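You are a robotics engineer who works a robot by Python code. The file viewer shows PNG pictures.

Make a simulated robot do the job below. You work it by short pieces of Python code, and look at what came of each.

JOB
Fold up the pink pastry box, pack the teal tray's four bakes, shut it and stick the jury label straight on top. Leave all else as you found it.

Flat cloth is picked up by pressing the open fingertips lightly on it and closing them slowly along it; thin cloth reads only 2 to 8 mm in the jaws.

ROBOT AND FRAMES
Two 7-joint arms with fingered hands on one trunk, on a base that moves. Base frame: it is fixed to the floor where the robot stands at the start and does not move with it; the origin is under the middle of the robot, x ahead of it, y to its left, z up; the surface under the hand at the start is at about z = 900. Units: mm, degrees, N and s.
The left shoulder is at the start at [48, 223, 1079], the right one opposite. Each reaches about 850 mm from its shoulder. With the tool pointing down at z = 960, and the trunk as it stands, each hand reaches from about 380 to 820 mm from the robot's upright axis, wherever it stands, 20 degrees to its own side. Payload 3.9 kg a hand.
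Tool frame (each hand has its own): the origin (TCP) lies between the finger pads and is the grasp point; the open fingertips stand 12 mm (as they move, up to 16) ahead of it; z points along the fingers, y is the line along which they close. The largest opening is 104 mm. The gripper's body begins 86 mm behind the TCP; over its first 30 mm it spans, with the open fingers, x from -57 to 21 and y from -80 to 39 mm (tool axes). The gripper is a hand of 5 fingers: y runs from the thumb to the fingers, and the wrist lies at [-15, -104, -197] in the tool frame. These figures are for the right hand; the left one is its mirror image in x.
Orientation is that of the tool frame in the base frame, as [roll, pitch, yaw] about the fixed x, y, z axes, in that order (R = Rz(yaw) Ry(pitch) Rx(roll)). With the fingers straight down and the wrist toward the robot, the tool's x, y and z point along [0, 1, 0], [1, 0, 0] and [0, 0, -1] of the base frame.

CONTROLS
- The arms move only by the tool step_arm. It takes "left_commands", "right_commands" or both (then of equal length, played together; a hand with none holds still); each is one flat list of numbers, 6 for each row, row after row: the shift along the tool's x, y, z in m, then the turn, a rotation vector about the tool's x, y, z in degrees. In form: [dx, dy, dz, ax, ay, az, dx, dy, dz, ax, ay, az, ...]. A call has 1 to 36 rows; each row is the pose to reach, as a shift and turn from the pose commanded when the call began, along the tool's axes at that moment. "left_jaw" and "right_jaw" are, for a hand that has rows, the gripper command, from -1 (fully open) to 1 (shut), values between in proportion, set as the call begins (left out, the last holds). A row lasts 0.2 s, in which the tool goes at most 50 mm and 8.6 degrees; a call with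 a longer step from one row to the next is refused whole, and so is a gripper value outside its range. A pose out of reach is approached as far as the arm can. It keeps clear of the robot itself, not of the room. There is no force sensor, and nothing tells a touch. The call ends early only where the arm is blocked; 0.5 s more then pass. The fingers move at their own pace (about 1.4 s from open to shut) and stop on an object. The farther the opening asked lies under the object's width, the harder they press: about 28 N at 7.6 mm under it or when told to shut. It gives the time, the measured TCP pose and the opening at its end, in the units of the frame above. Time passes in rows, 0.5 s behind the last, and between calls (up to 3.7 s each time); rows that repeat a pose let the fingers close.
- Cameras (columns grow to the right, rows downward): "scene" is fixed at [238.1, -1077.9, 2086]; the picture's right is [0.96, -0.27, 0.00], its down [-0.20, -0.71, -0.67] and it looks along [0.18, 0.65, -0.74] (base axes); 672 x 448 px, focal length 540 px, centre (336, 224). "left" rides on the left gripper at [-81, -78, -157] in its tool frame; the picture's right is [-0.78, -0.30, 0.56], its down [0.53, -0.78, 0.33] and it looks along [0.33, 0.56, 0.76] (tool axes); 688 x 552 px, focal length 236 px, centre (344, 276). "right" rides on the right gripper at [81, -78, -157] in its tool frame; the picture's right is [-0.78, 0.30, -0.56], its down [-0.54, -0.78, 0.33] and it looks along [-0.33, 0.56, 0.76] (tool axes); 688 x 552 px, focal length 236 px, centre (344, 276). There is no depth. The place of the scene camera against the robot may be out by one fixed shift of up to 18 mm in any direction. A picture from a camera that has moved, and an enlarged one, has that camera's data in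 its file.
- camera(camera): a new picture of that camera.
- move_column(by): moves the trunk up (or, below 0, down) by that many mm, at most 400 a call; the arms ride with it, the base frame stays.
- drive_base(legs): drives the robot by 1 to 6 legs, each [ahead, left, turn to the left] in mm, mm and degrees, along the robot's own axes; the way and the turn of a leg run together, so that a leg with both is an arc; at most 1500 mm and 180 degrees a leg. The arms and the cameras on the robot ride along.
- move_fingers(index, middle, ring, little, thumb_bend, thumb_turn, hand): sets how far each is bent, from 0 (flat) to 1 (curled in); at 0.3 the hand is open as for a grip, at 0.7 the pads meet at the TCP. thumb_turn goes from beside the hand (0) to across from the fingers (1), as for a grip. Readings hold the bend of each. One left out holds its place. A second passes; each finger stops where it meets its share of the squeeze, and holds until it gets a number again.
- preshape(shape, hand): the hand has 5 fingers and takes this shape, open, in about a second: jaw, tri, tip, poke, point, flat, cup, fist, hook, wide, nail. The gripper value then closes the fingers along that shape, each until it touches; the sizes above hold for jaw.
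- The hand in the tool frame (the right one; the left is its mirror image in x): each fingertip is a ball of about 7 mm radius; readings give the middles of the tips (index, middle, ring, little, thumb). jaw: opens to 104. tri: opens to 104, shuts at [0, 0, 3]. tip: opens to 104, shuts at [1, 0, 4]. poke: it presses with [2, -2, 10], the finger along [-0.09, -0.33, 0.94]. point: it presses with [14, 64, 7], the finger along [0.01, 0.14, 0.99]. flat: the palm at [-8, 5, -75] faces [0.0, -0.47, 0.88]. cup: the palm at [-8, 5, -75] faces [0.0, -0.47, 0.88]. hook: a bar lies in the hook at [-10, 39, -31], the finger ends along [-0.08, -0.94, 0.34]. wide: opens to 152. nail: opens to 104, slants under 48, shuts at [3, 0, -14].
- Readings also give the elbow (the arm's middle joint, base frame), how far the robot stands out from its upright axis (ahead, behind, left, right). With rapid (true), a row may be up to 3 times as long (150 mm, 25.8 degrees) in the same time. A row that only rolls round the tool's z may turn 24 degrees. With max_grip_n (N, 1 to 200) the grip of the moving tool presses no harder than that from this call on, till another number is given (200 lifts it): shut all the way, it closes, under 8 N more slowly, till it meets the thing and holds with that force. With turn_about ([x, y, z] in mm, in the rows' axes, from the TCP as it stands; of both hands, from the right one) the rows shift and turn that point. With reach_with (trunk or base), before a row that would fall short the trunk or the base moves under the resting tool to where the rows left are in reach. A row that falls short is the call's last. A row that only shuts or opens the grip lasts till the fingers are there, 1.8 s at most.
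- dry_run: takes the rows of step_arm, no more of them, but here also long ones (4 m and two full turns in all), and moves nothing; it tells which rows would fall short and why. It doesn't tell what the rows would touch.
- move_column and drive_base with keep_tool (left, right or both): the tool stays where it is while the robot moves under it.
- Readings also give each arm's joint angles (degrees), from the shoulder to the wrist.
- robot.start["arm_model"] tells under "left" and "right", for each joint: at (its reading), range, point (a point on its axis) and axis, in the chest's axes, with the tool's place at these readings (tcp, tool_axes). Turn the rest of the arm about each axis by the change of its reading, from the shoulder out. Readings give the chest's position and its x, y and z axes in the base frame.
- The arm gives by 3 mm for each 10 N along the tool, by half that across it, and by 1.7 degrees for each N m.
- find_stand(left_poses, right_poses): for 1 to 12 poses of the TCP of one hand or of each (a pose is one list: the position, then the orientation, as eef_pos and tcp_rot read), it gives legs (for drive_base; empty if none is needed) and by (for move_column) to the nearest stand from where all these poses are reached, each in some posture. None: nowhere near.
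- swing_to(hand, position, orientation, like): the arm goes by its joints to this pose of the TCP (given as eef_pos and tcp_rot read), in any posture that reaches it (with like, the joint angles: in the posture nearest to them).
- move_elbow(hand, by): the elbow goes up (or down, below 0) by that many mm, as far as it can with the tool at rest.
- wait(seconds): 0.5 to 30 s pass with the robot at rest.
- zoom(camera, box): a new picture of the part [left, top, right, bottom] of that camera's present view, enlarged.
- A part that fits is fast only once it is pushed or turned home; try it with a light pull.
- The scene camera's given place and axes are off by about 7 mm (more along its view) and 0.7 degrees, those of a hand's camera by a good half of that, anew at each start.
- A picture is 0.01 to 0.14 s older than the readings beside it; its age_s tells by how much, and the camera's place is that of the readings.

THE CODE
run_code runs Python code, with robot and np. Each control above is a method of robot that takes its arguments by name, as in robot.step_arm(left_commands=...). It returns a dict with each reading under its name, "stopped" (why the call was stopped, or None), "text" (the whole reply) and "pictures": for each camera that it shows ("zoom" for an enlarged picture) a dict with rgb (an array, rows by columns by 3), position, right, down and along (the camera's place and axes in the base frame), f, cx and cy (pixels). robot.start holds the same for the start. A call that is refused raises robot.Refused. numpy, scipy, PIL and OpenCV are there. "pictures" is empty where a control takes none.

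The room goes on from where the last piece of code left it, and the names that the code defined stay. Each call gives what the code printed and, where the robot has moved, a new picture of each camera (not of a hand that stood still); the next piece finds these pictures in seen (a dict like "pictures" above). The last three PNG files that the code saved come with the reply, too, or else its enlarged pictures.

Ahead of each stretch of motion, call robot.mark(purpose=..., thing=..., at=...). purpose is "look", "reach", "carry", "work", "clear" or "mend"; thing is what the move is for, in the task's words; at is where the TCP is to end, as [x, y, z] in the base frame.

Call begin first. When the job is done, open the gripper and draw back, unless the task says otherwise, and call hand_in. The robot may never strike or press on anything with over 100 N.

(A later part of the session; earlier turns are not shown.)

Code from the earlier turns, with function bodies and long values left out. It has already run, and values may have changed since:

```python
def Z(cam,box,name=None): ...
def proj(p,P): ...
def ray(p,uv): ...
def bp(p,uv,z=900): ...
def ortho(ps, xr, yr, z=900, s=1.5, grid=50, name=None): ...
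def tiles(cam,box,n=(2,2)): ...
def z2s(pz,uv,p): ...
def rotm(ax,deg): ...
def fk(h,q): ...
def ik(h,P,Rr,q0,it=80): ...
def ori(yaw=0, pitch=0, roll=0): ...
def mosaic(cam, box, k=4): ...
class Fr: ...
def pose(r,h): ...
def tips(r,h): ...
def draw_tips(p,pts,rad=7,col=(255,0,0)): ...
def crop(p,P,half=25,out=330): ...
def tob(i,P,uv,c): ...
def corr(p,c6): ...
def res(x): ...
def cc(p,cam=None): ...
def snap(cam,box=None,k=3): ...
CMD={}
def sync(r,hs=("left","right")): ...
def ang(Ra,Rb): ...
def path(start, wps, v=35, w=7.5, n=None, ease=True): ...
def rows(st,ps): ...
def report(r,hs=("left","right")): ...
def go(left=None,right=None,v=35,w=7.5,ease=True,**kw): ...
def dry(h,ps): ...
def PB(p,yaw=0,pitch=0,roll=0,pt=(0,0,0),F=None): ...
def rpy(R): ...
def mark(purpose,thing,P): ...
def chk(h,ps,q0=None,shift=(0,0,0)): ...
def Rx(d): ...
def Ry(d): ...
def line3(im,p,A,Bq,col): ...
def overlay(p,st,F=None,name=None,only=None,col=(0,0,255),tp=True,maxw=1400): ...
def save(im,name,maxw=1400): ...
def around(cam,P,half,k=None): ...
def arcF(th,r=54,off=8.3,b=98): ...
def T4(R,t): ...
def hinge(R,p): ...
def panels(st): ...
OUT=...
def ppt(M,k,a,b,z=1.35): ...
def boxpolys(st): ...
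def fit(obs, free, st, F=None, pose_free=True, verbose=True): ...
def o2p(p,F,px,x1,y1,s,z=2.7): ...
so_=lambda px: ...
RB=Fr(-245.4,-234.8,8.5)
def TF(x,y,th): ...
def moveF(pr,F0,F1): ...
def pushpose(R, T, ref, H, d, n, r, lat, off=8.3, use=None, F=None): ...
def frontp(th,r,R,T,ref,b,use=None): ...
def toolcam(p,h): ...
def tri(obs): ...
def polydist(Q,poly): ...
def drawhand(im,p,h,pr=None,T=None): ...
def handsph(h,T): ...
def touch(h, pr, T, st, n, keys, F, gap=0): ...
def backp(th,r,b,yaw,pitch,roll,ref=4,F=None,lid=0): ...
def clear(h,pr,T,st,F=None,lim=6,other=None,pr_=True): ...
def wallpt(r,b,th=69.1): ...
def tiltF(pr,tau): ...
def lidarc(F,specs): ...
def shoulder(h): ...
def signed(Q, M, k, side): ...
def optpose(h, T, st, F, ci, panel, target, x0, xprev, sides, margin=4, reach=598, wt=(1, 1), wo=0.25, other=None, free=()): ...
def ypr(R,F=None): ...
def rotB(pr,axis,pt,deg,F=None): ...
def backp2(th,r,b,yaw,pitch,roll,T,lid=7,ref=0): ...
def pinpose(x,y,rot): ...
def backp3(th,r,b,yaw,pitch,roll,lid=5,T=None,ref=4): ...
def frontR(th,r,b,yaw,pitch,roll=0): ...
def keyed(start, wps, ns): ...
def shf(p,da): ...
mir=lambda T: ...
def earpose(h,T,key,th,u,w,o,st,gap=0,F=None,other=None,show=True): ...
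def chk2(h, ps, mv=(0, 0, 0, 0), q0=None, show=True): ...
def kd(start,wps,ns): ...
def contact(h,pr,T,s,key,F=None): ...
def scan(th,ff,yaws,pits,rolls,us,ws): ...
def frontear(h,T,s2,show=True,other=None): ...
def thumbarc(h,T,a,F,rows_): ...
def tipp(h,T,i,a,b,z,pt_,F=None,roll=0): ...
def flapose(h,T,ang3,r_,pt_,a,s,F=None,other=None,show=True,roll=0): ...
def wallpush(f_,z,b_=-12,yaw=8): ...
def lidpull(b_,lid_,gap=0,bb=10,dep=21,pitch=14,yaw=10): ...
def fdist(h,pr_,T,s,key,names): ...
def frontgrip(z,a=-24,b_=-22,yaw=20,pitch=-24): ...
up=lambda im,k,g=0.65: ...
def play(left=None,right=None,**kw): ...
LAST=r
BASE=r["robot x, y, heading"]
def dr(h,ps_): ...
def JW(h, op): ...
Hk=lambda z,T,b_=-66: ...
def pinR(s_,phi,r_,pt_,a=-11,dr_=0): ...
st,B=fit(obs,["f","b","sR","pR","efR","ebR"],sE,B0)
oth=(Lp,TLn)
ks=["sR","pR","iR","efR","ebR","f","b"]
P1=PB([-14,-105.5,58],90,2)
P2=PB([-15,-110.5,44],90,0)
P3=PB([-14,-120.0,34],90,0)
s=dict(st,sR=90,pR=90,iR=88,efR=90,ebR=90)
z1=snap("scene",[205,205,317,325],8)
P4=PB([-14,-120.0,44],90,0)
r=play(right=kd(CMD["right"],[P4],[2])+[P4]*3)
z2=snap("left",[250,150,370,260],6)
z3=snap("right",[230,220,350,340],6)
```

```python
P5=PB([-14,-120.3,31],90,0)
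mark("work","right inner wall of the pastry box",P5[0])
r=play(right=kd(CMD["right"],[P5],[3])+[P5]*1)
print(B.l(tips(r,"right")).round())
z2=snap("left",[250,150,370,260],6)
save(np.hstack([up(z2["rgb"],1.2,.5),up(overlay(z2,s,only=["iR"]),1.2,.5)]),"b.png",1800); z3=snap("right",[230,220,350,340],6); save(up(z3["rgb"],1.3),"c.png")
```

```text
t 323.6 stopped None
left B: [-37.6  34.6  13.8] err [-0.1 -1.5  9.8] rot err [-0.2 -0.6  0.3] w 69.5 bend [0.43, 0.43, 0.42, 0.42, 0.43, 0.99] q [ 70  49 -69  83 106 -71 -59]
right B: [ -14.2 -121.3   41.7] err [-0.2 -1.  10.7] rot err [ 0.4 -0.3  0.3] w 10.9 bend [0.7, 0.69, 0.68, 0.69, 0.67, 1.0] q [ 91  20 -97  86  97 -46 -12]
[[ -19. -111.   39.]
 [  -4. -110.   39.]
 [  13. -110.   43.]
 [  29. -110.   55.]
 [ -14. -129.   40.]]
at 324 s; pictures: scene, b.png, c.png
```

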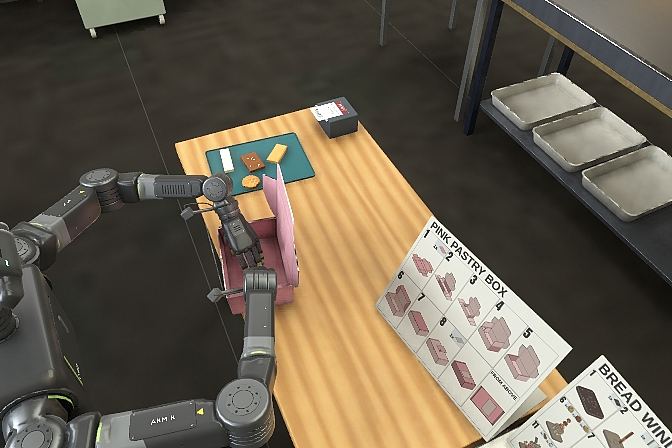

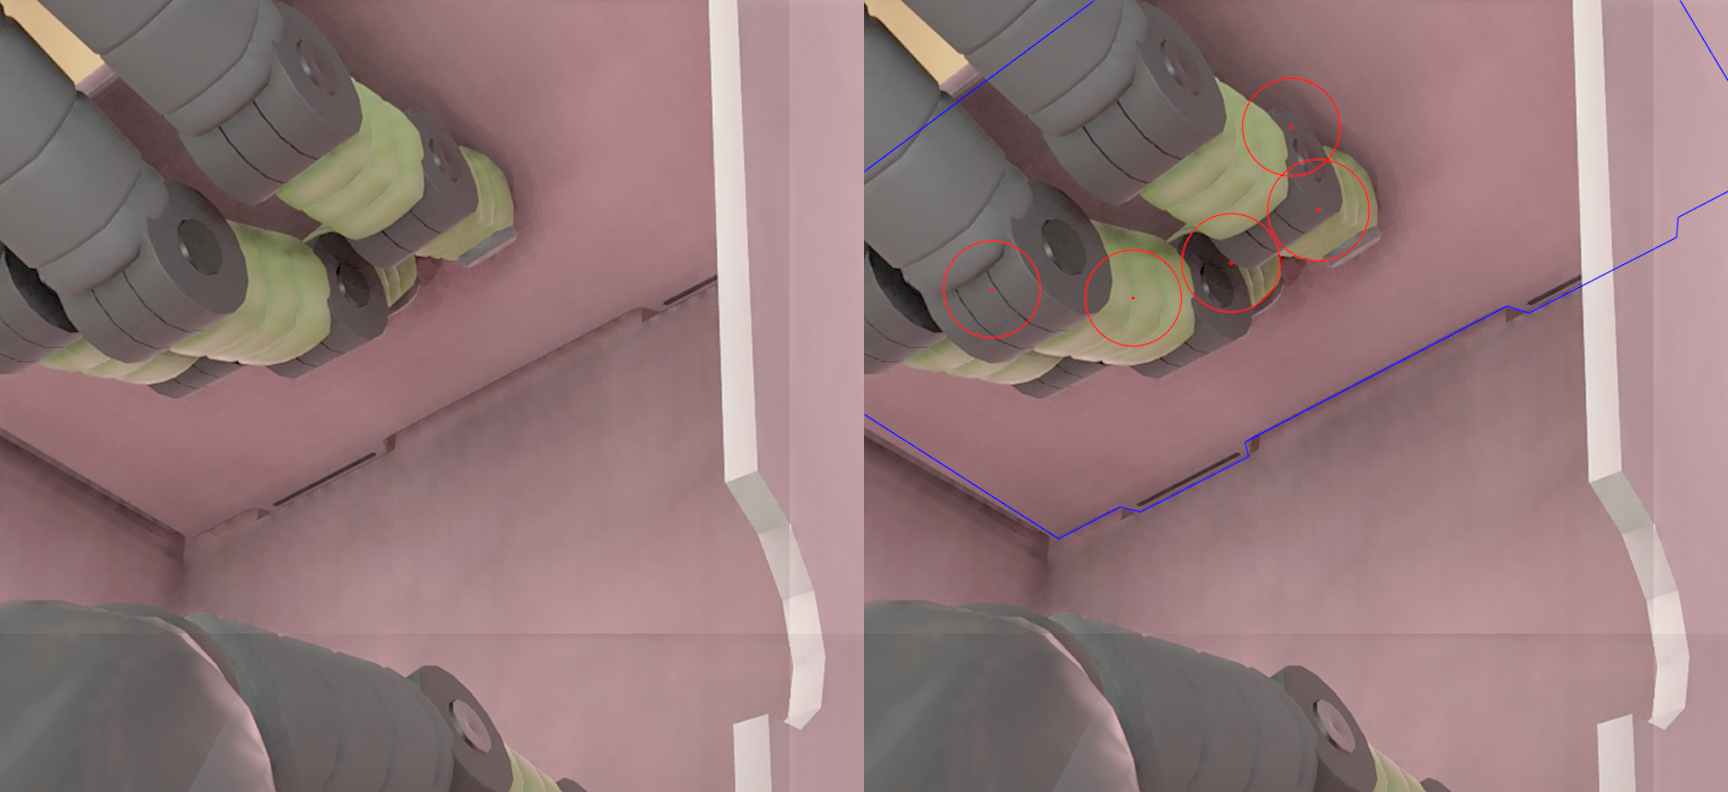

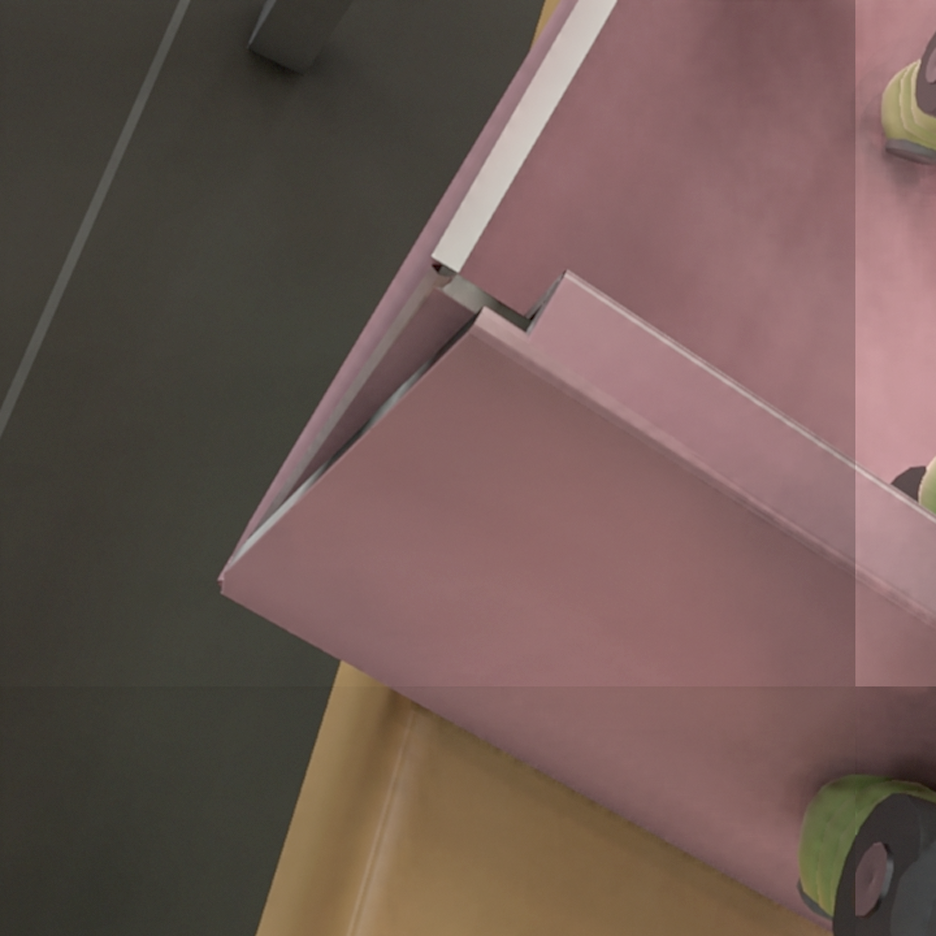

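```python
pr=snap("right"); pl=snap("left")
for nm,p,pts in (("right",pr,[[-42,115.4,2.7],[42,115.4,2.7]]),("left",pl,[[42,-115.4,2.7],[-42,115.4,2.7],[42,115.4,2.7]])):
    print(nm,proj(p,B.w(np.array(pts,float)))[0].round())
za=snap("left",[275,205,315,235],12); zb=snap("scene",[255,222,285,246],12); zc=snap("right",[350,105,400,150],12)
print(za["rgb"].shape,zb["rgb"].shape,zc["rgb"].shape)
save(up(za["rgb"],2,.5),"a.png"); save(up(zb["rgb"],2.5,.5),"b.png"); save(up(zc["rgb"],1.6,.5),"c.png")
```

```text
right [[362. 173.]
 [402. 209.]]
left [[295. 217.]
 [361. 451.]
 [275. 438.]]
(360, 480, 3) (288, 360, 3) (540, 600, 3)
at 324 s; pictures: a.png, b.png, c.png
```

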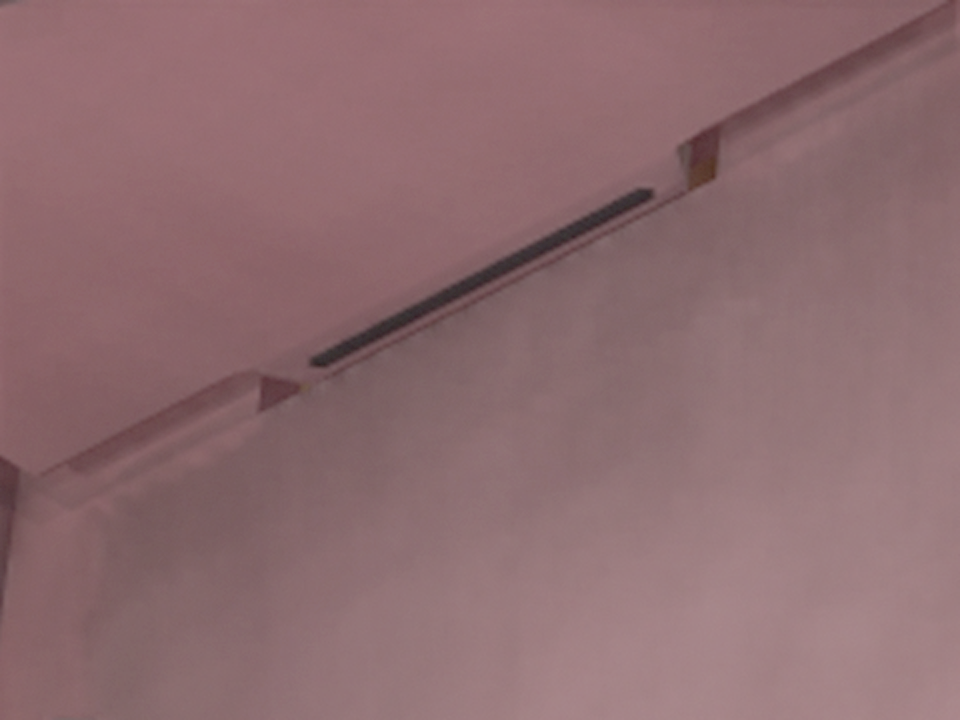

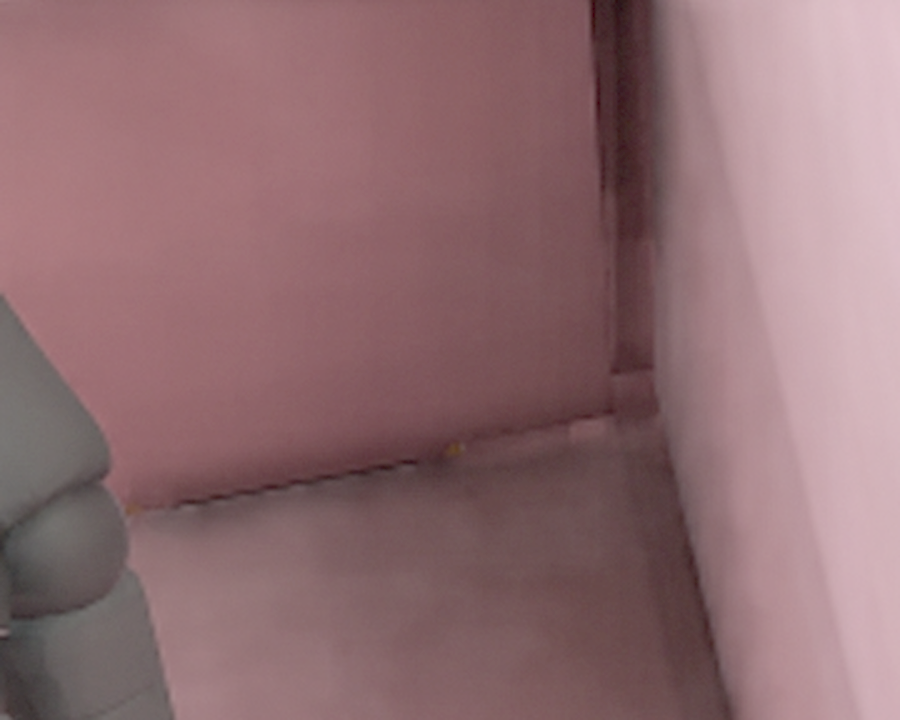

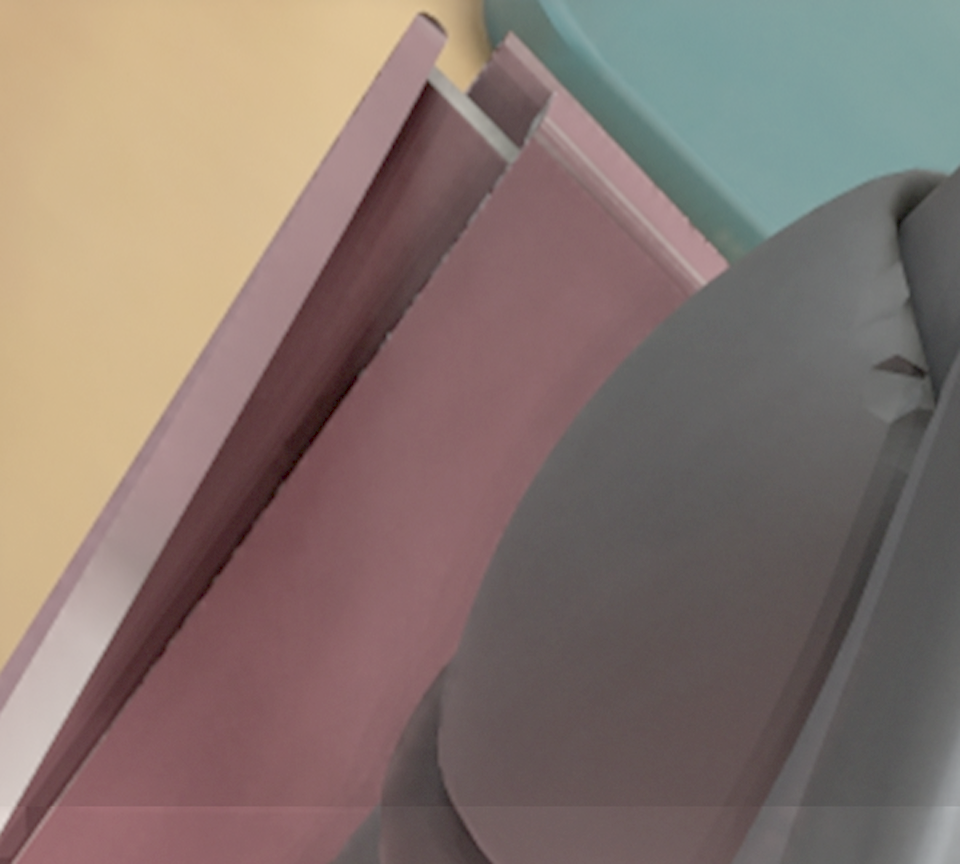

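```python
P6=PB([-14,-120.5,22],90,-8,pt=(0,0,4))
print(chk2("right",[P6],show=False))
mark("work","right inner wall of the pastry box",P6[0])
r=play(right=kd(CMD["right"],[P6],[4])+[P6]*1)
print(B.l(tips(r,"right")).round())
za=snap("left",[275,205,315,235],12); save(up(za["rgb"],2,.5),"a.png")
z2=snap("left",[250,150,370,260],6); save(up(z2["rgb"],1.2,.5),"b.png")
```

```text
[36]
t 325.0 stopped None
left B: [-36.9  33.6  12.8] err [ 0.6 -2.5  8.8] rot err [-0.  -0.9  0.2] w 69.5 bend [0.43, 0.43, 0.42, 0.42, 0.43, 0.99] q [ 70  49 -69  83 106 -71 -59]
right B: [ -13.3 -118.8   41.6] err [ 0.7  1.1 15.6] rot err [ 0.9 -0.3 -0.2] w 9.8 bend [0.7, 0.7, 0.69, 0.7, 0.66, 1.0] q [ 94  15 -98  82  98 -53 -11]
[[ -22. -111.   37.]
 [  -2. -109.   38.]
 [  14. -108.   41.]
 [  29. -107.   53.]
 [ -13. -128.   42.]]
at 325 s; pictures: scene, right, a.png, b.png
```

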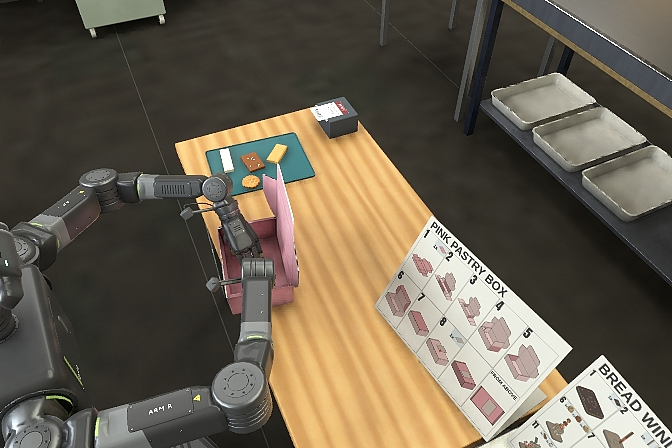

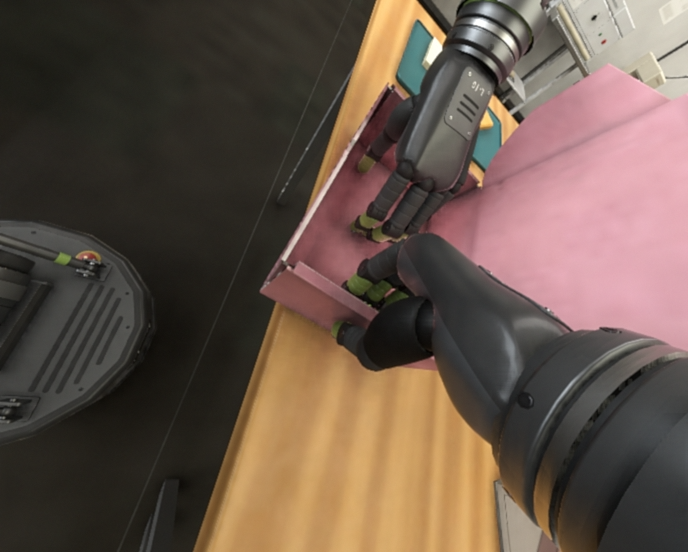

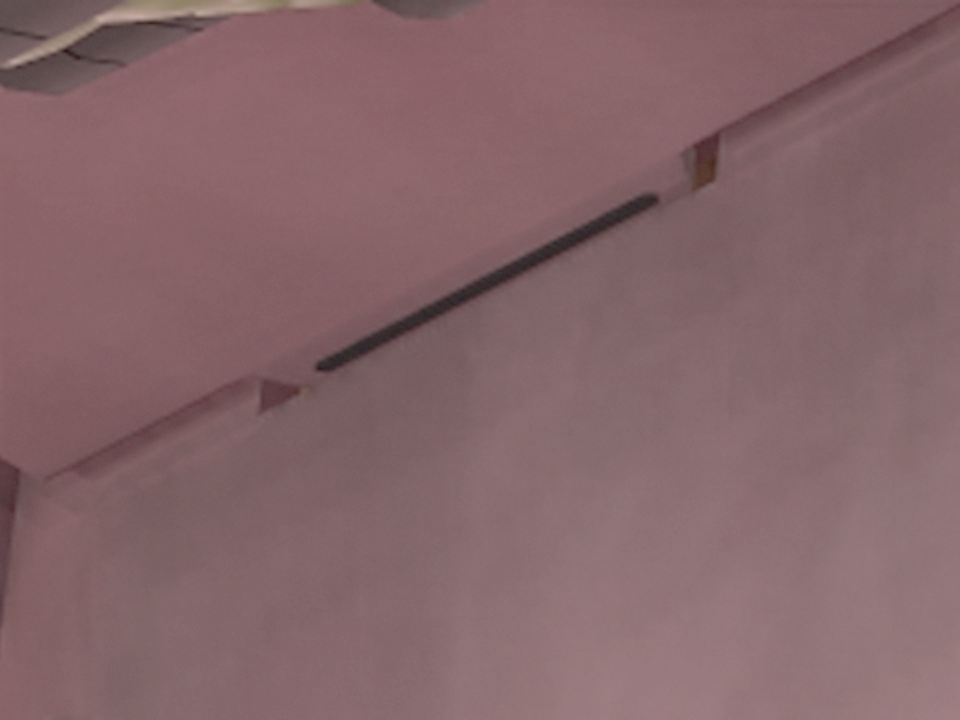

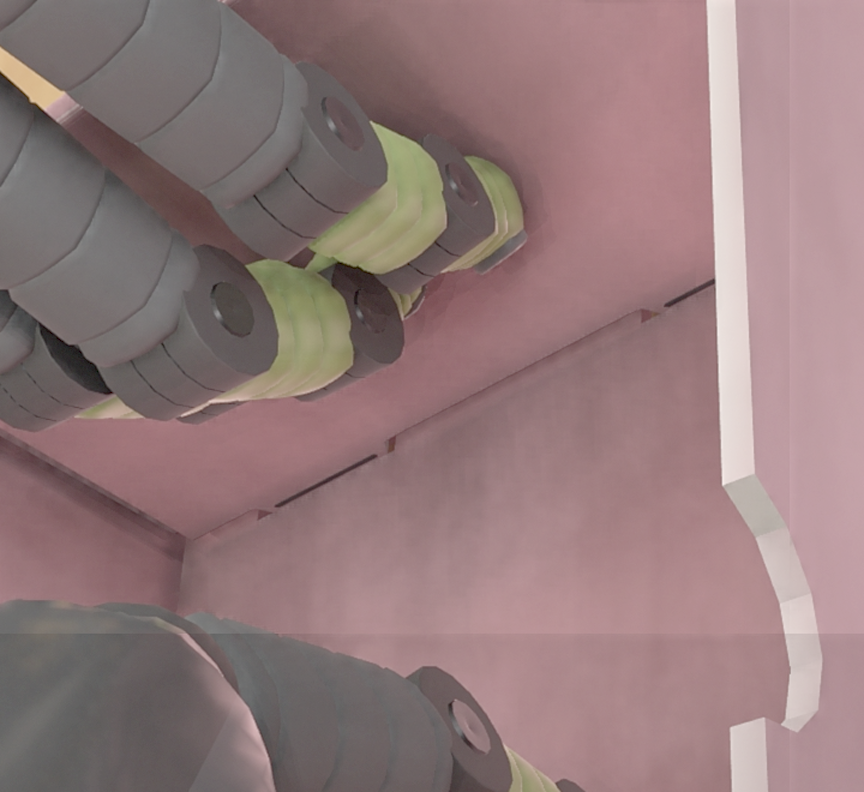

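```python
T=JW("right",36)
W=[PB([-14,-120,38],90,-5),tipp("right",T,1,2,97,70,3),tipp("right",T,1,6,101,94,10),tipp("right",T,1,8,116.5,93,12)]
ps_=kd(CMD["right"],W,[2,1,1,1])
st=dict(st,sR=90,pR=88,iR=92,efR=90,ebR=90,f=86,b=86)
for P in ps_: clear("right",P,T,st,lim=6,other=oth)
mark("reach","top of the right wall",W[-1][0])
r=play(right=ps_,right_jaw=0.31)
za=snap("left",[275,205,315,235],12); save(up(za["rgb"],2,.5),"a.png")
z2=snap("left",[200,60,380,260],5); save(up(z2["rgb"],1.0,.5),"b.png"); print(B.l(tips(r,"right")).round())
```

```text
t 326.4 stopped None
left B: [-36.2  33.9  14.6] err [ 1.3 -2.2 10.6] rot err [-0.1 -0.6  0.2] w 69.8 bend [0.43, 0.43, 0.42, 0.42, 0.43, 0.99] q [ 70  49 -69  83 106 -71 -60]
right B: [  -1.5 -142.9   89.6] err [ 1.4 -1.1 -1.8] rot err [ 0.1 -0.1  0.1] w 34.5 bend [0.57, 0.56, 0.56, 0.56, 0.57, 1.0] q [ 89  30 -91  93 102 -40 -19]
[[  -8. -119.   91.]
 [  10. -117.   91.]
 [  25. -117.   95.]
 [  41. -118.  107.]
 [  -1. -167.   82.]]
at 326 s; pictures: scene, right, a.png, b.png
```

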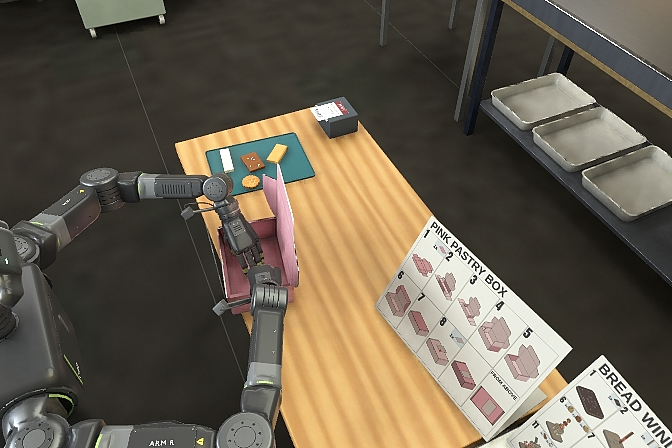

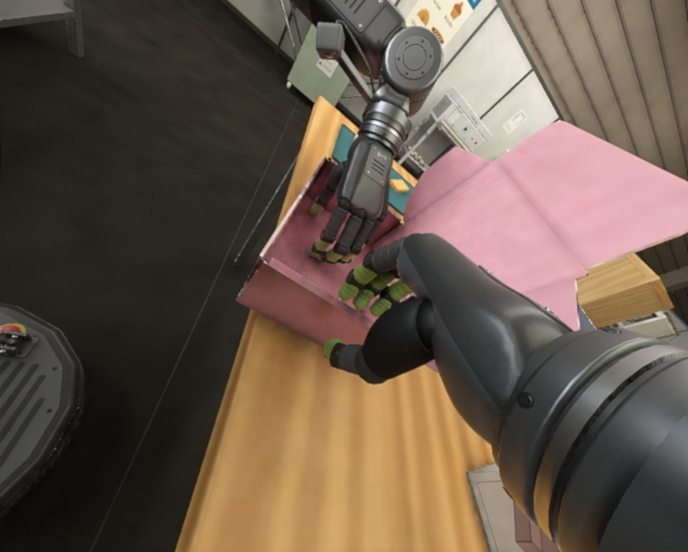

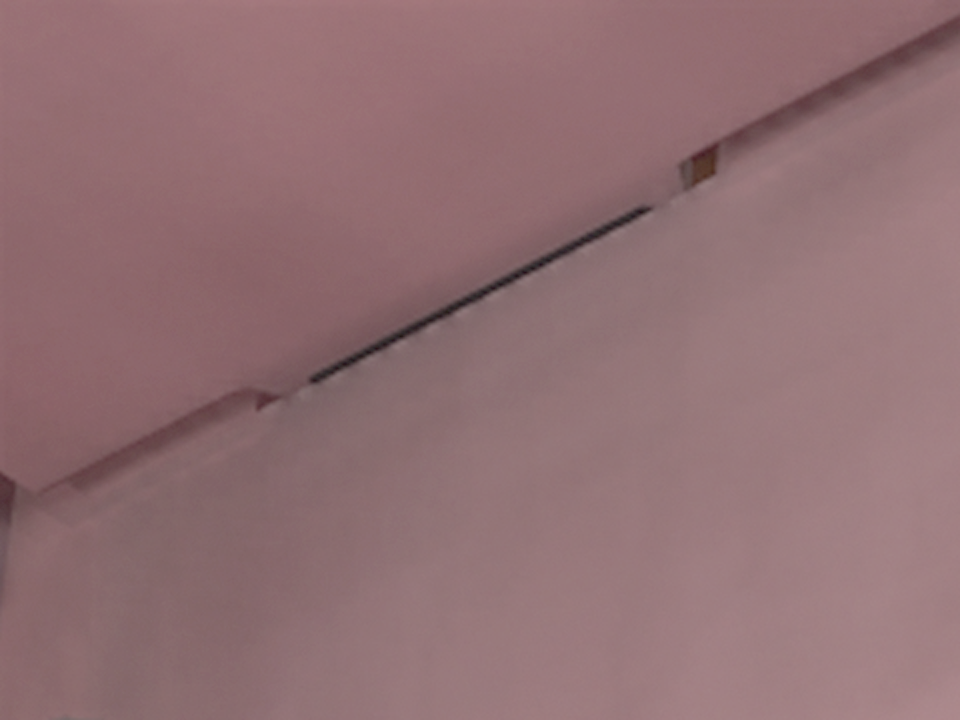

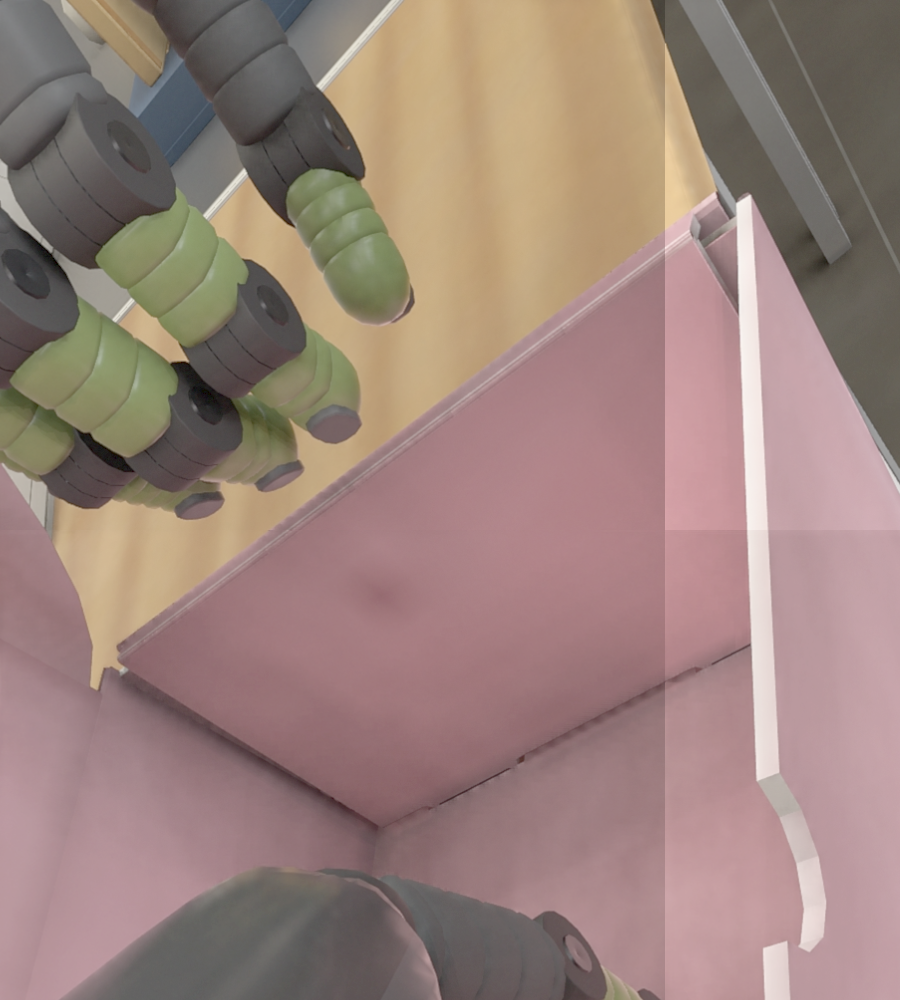

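```python
P7=tipp("right",T,1,8,115.5,76,12)
mark("work","top of the right wall",P7[0])
r=play(right=kd(CMD["right"],[P7],[3]))
za=snap("left",[275,205,315,235],12); save(up(za["rgb"],2,.5),"a.png")
z2=snap("left",[200,60,380,260],5); save(up(z2["rgb"],1.0,.5),"b.png"); print(B.l(tips(r,"right")).round())
```

```text
t 327.6 stopped None
left B: [-36.6  33.7  14.6] err [ 0.9 -2.4 10.6] rot err [-0.1 -0.7  0.2] w 69.8 bend [0.43, 0.43, 0.42, 0.42, 0.43, 0.99] q [ 70  49 -69  82 106 -71 -60]
right B: [  -2.4 -139.4   81.3] err [0.5 1.4 6.9] rot err [ 0.8 -0.5  0. ] w 36.8 bend [0.56, 0.58, 0.56, 0.56, 0.56, 1.0] q [ 88  30 -91  93 101 -39 -20]
[[  -8. -114.   82.]
 [   9. -116.   85.]
 [  24. -114.   87.]
 [  40. -115.   99.]
 [  -3. -164.   72.]]
at 328 s; pictures: scene, right, a.png, b.png
```

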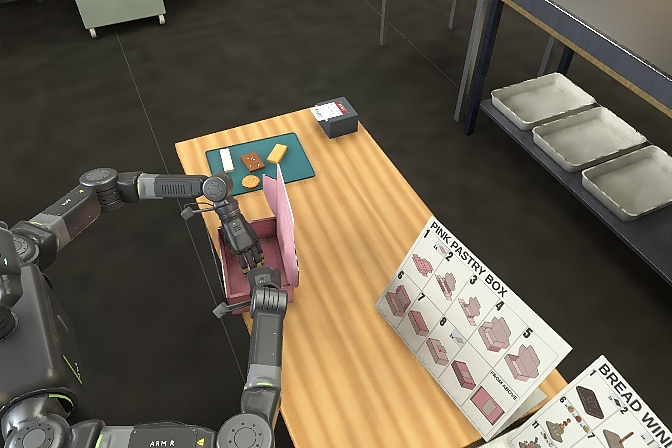

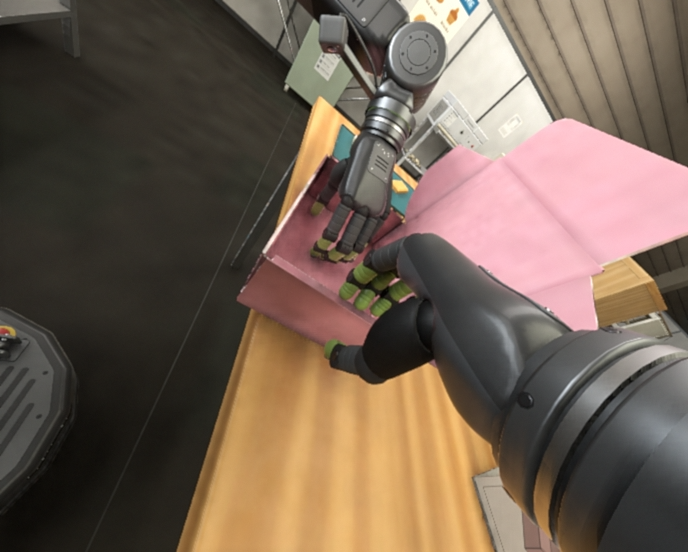

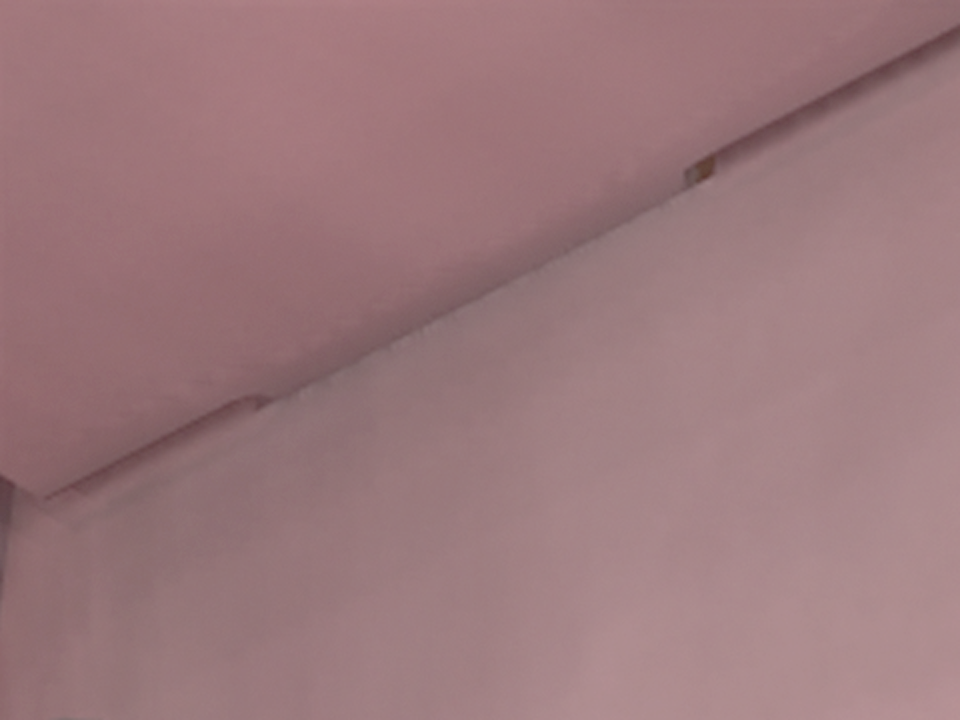

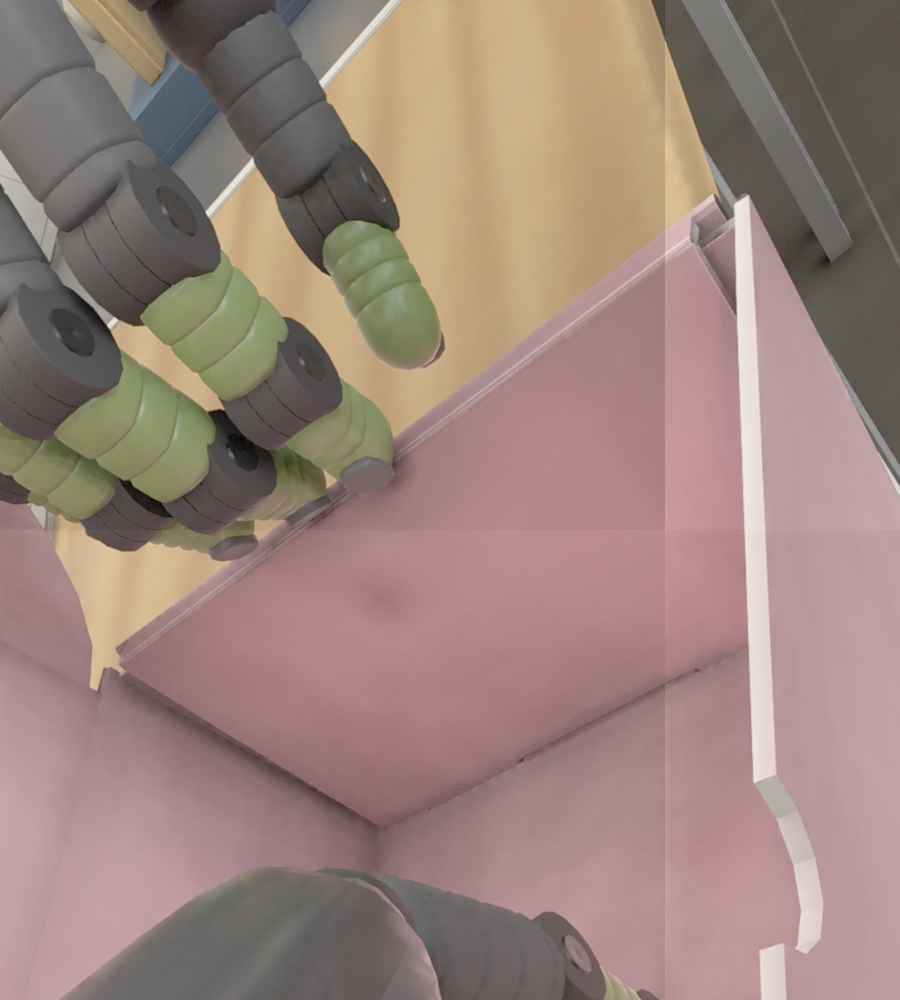

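```python
for k in ("wR","tuck","lid"): print(k,np.round(OUT[k],1).tolist())
print(LAST["text"][-900:])
ps=snap("scene",[170,140,340,340],5); pr=snap("right"); pl=snap("left")
ks=["lid","tuck","wL","wR","f","b","sR","sL"]
save(overlay(ps,st,only=ks),"a.png"); save(up(overlay(pr,st,only=ks),2),"b.png"); save(up(overlay(pl,st,only=ks),2),"c.png")
print(RB.l([BASE[0],BASE[1],900]),[RB.l(shoulder(h)).round() for h in ("left","right")])
```

```text
wR [[153.7, -112.0], [157.7, -126.0], [168.7, -142.0], [190.0, -160.0], [219.7, -176.0], [277.4, -176.0], [300.0, -112.0]]
tuck [[305.7, 107.5], [355.0, 107.5], [367.0, 101.0], [373.0, 88.0], [373.0, -88.0], [367.0, -101.0], [355.0, -107.5], [305.7, -107.5]]
lid [[151.7, 112.5], [306.7, 112.5], [306.7, -112.5], [151.7, -112.5]]
[[-6.0, 42.7, 4.6], [11.4, 42.7, 2.5], [26.2, 42.7, -0.5], [42.1, 45.9, -13.0], [0.4, -44.4, 2.3]]
left_joint angles: [69.5, 48.9, -68.8, 82.5, 106.3, -70.8, -59.5]
left_elbow: [-80.8, 50.9, 1106.3]
right_eef_pos: [263.4, -299.6, 981.3]
right_tcp_rot: [167.2, 0.5, 178.5]
right_width: 36.8
right_shape: jaw
right_bend: [0.56, 0.58, 0.56, 0.56, 0.56, 1.0]
right_fingertips: [[5.8, 24.5, 4.8], [-11.4, 23.4, 1.8], [-26.9, 25.9, 0.5], [-42.4, 27.4, -11.6], [0.2, -25.9, 3.2]]
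right_joint angles: [87.9, 29.8, -90.8, 93.0, 100.9, -39.0, -19.5]
right_elbow: [184.8, -733.8, 1165.0]
right joints allow a turn about the tool's z of: [10.0, -150.0]
trunk travel left (down, up): [-299.0, 92.0]
robot x, y, heading: [-202.4, -444.4, 13.3]
stands out: [562.0, 368.0, 532.0, 433.0]
chest position: [-224.0, -452.0, 1186.2]
chest axes: [[0.9736, 0.2264, -0.0304], [-0.2265, 0.974, 0.0], [0.0296, 0.0069, 0.9995]]
[  11.6 -213.7    0. ] [array([  9.,   6., 286.]), array([  45., -438.,  285.])]
at 328 s; pictures: a.png, b.png, c.png
```

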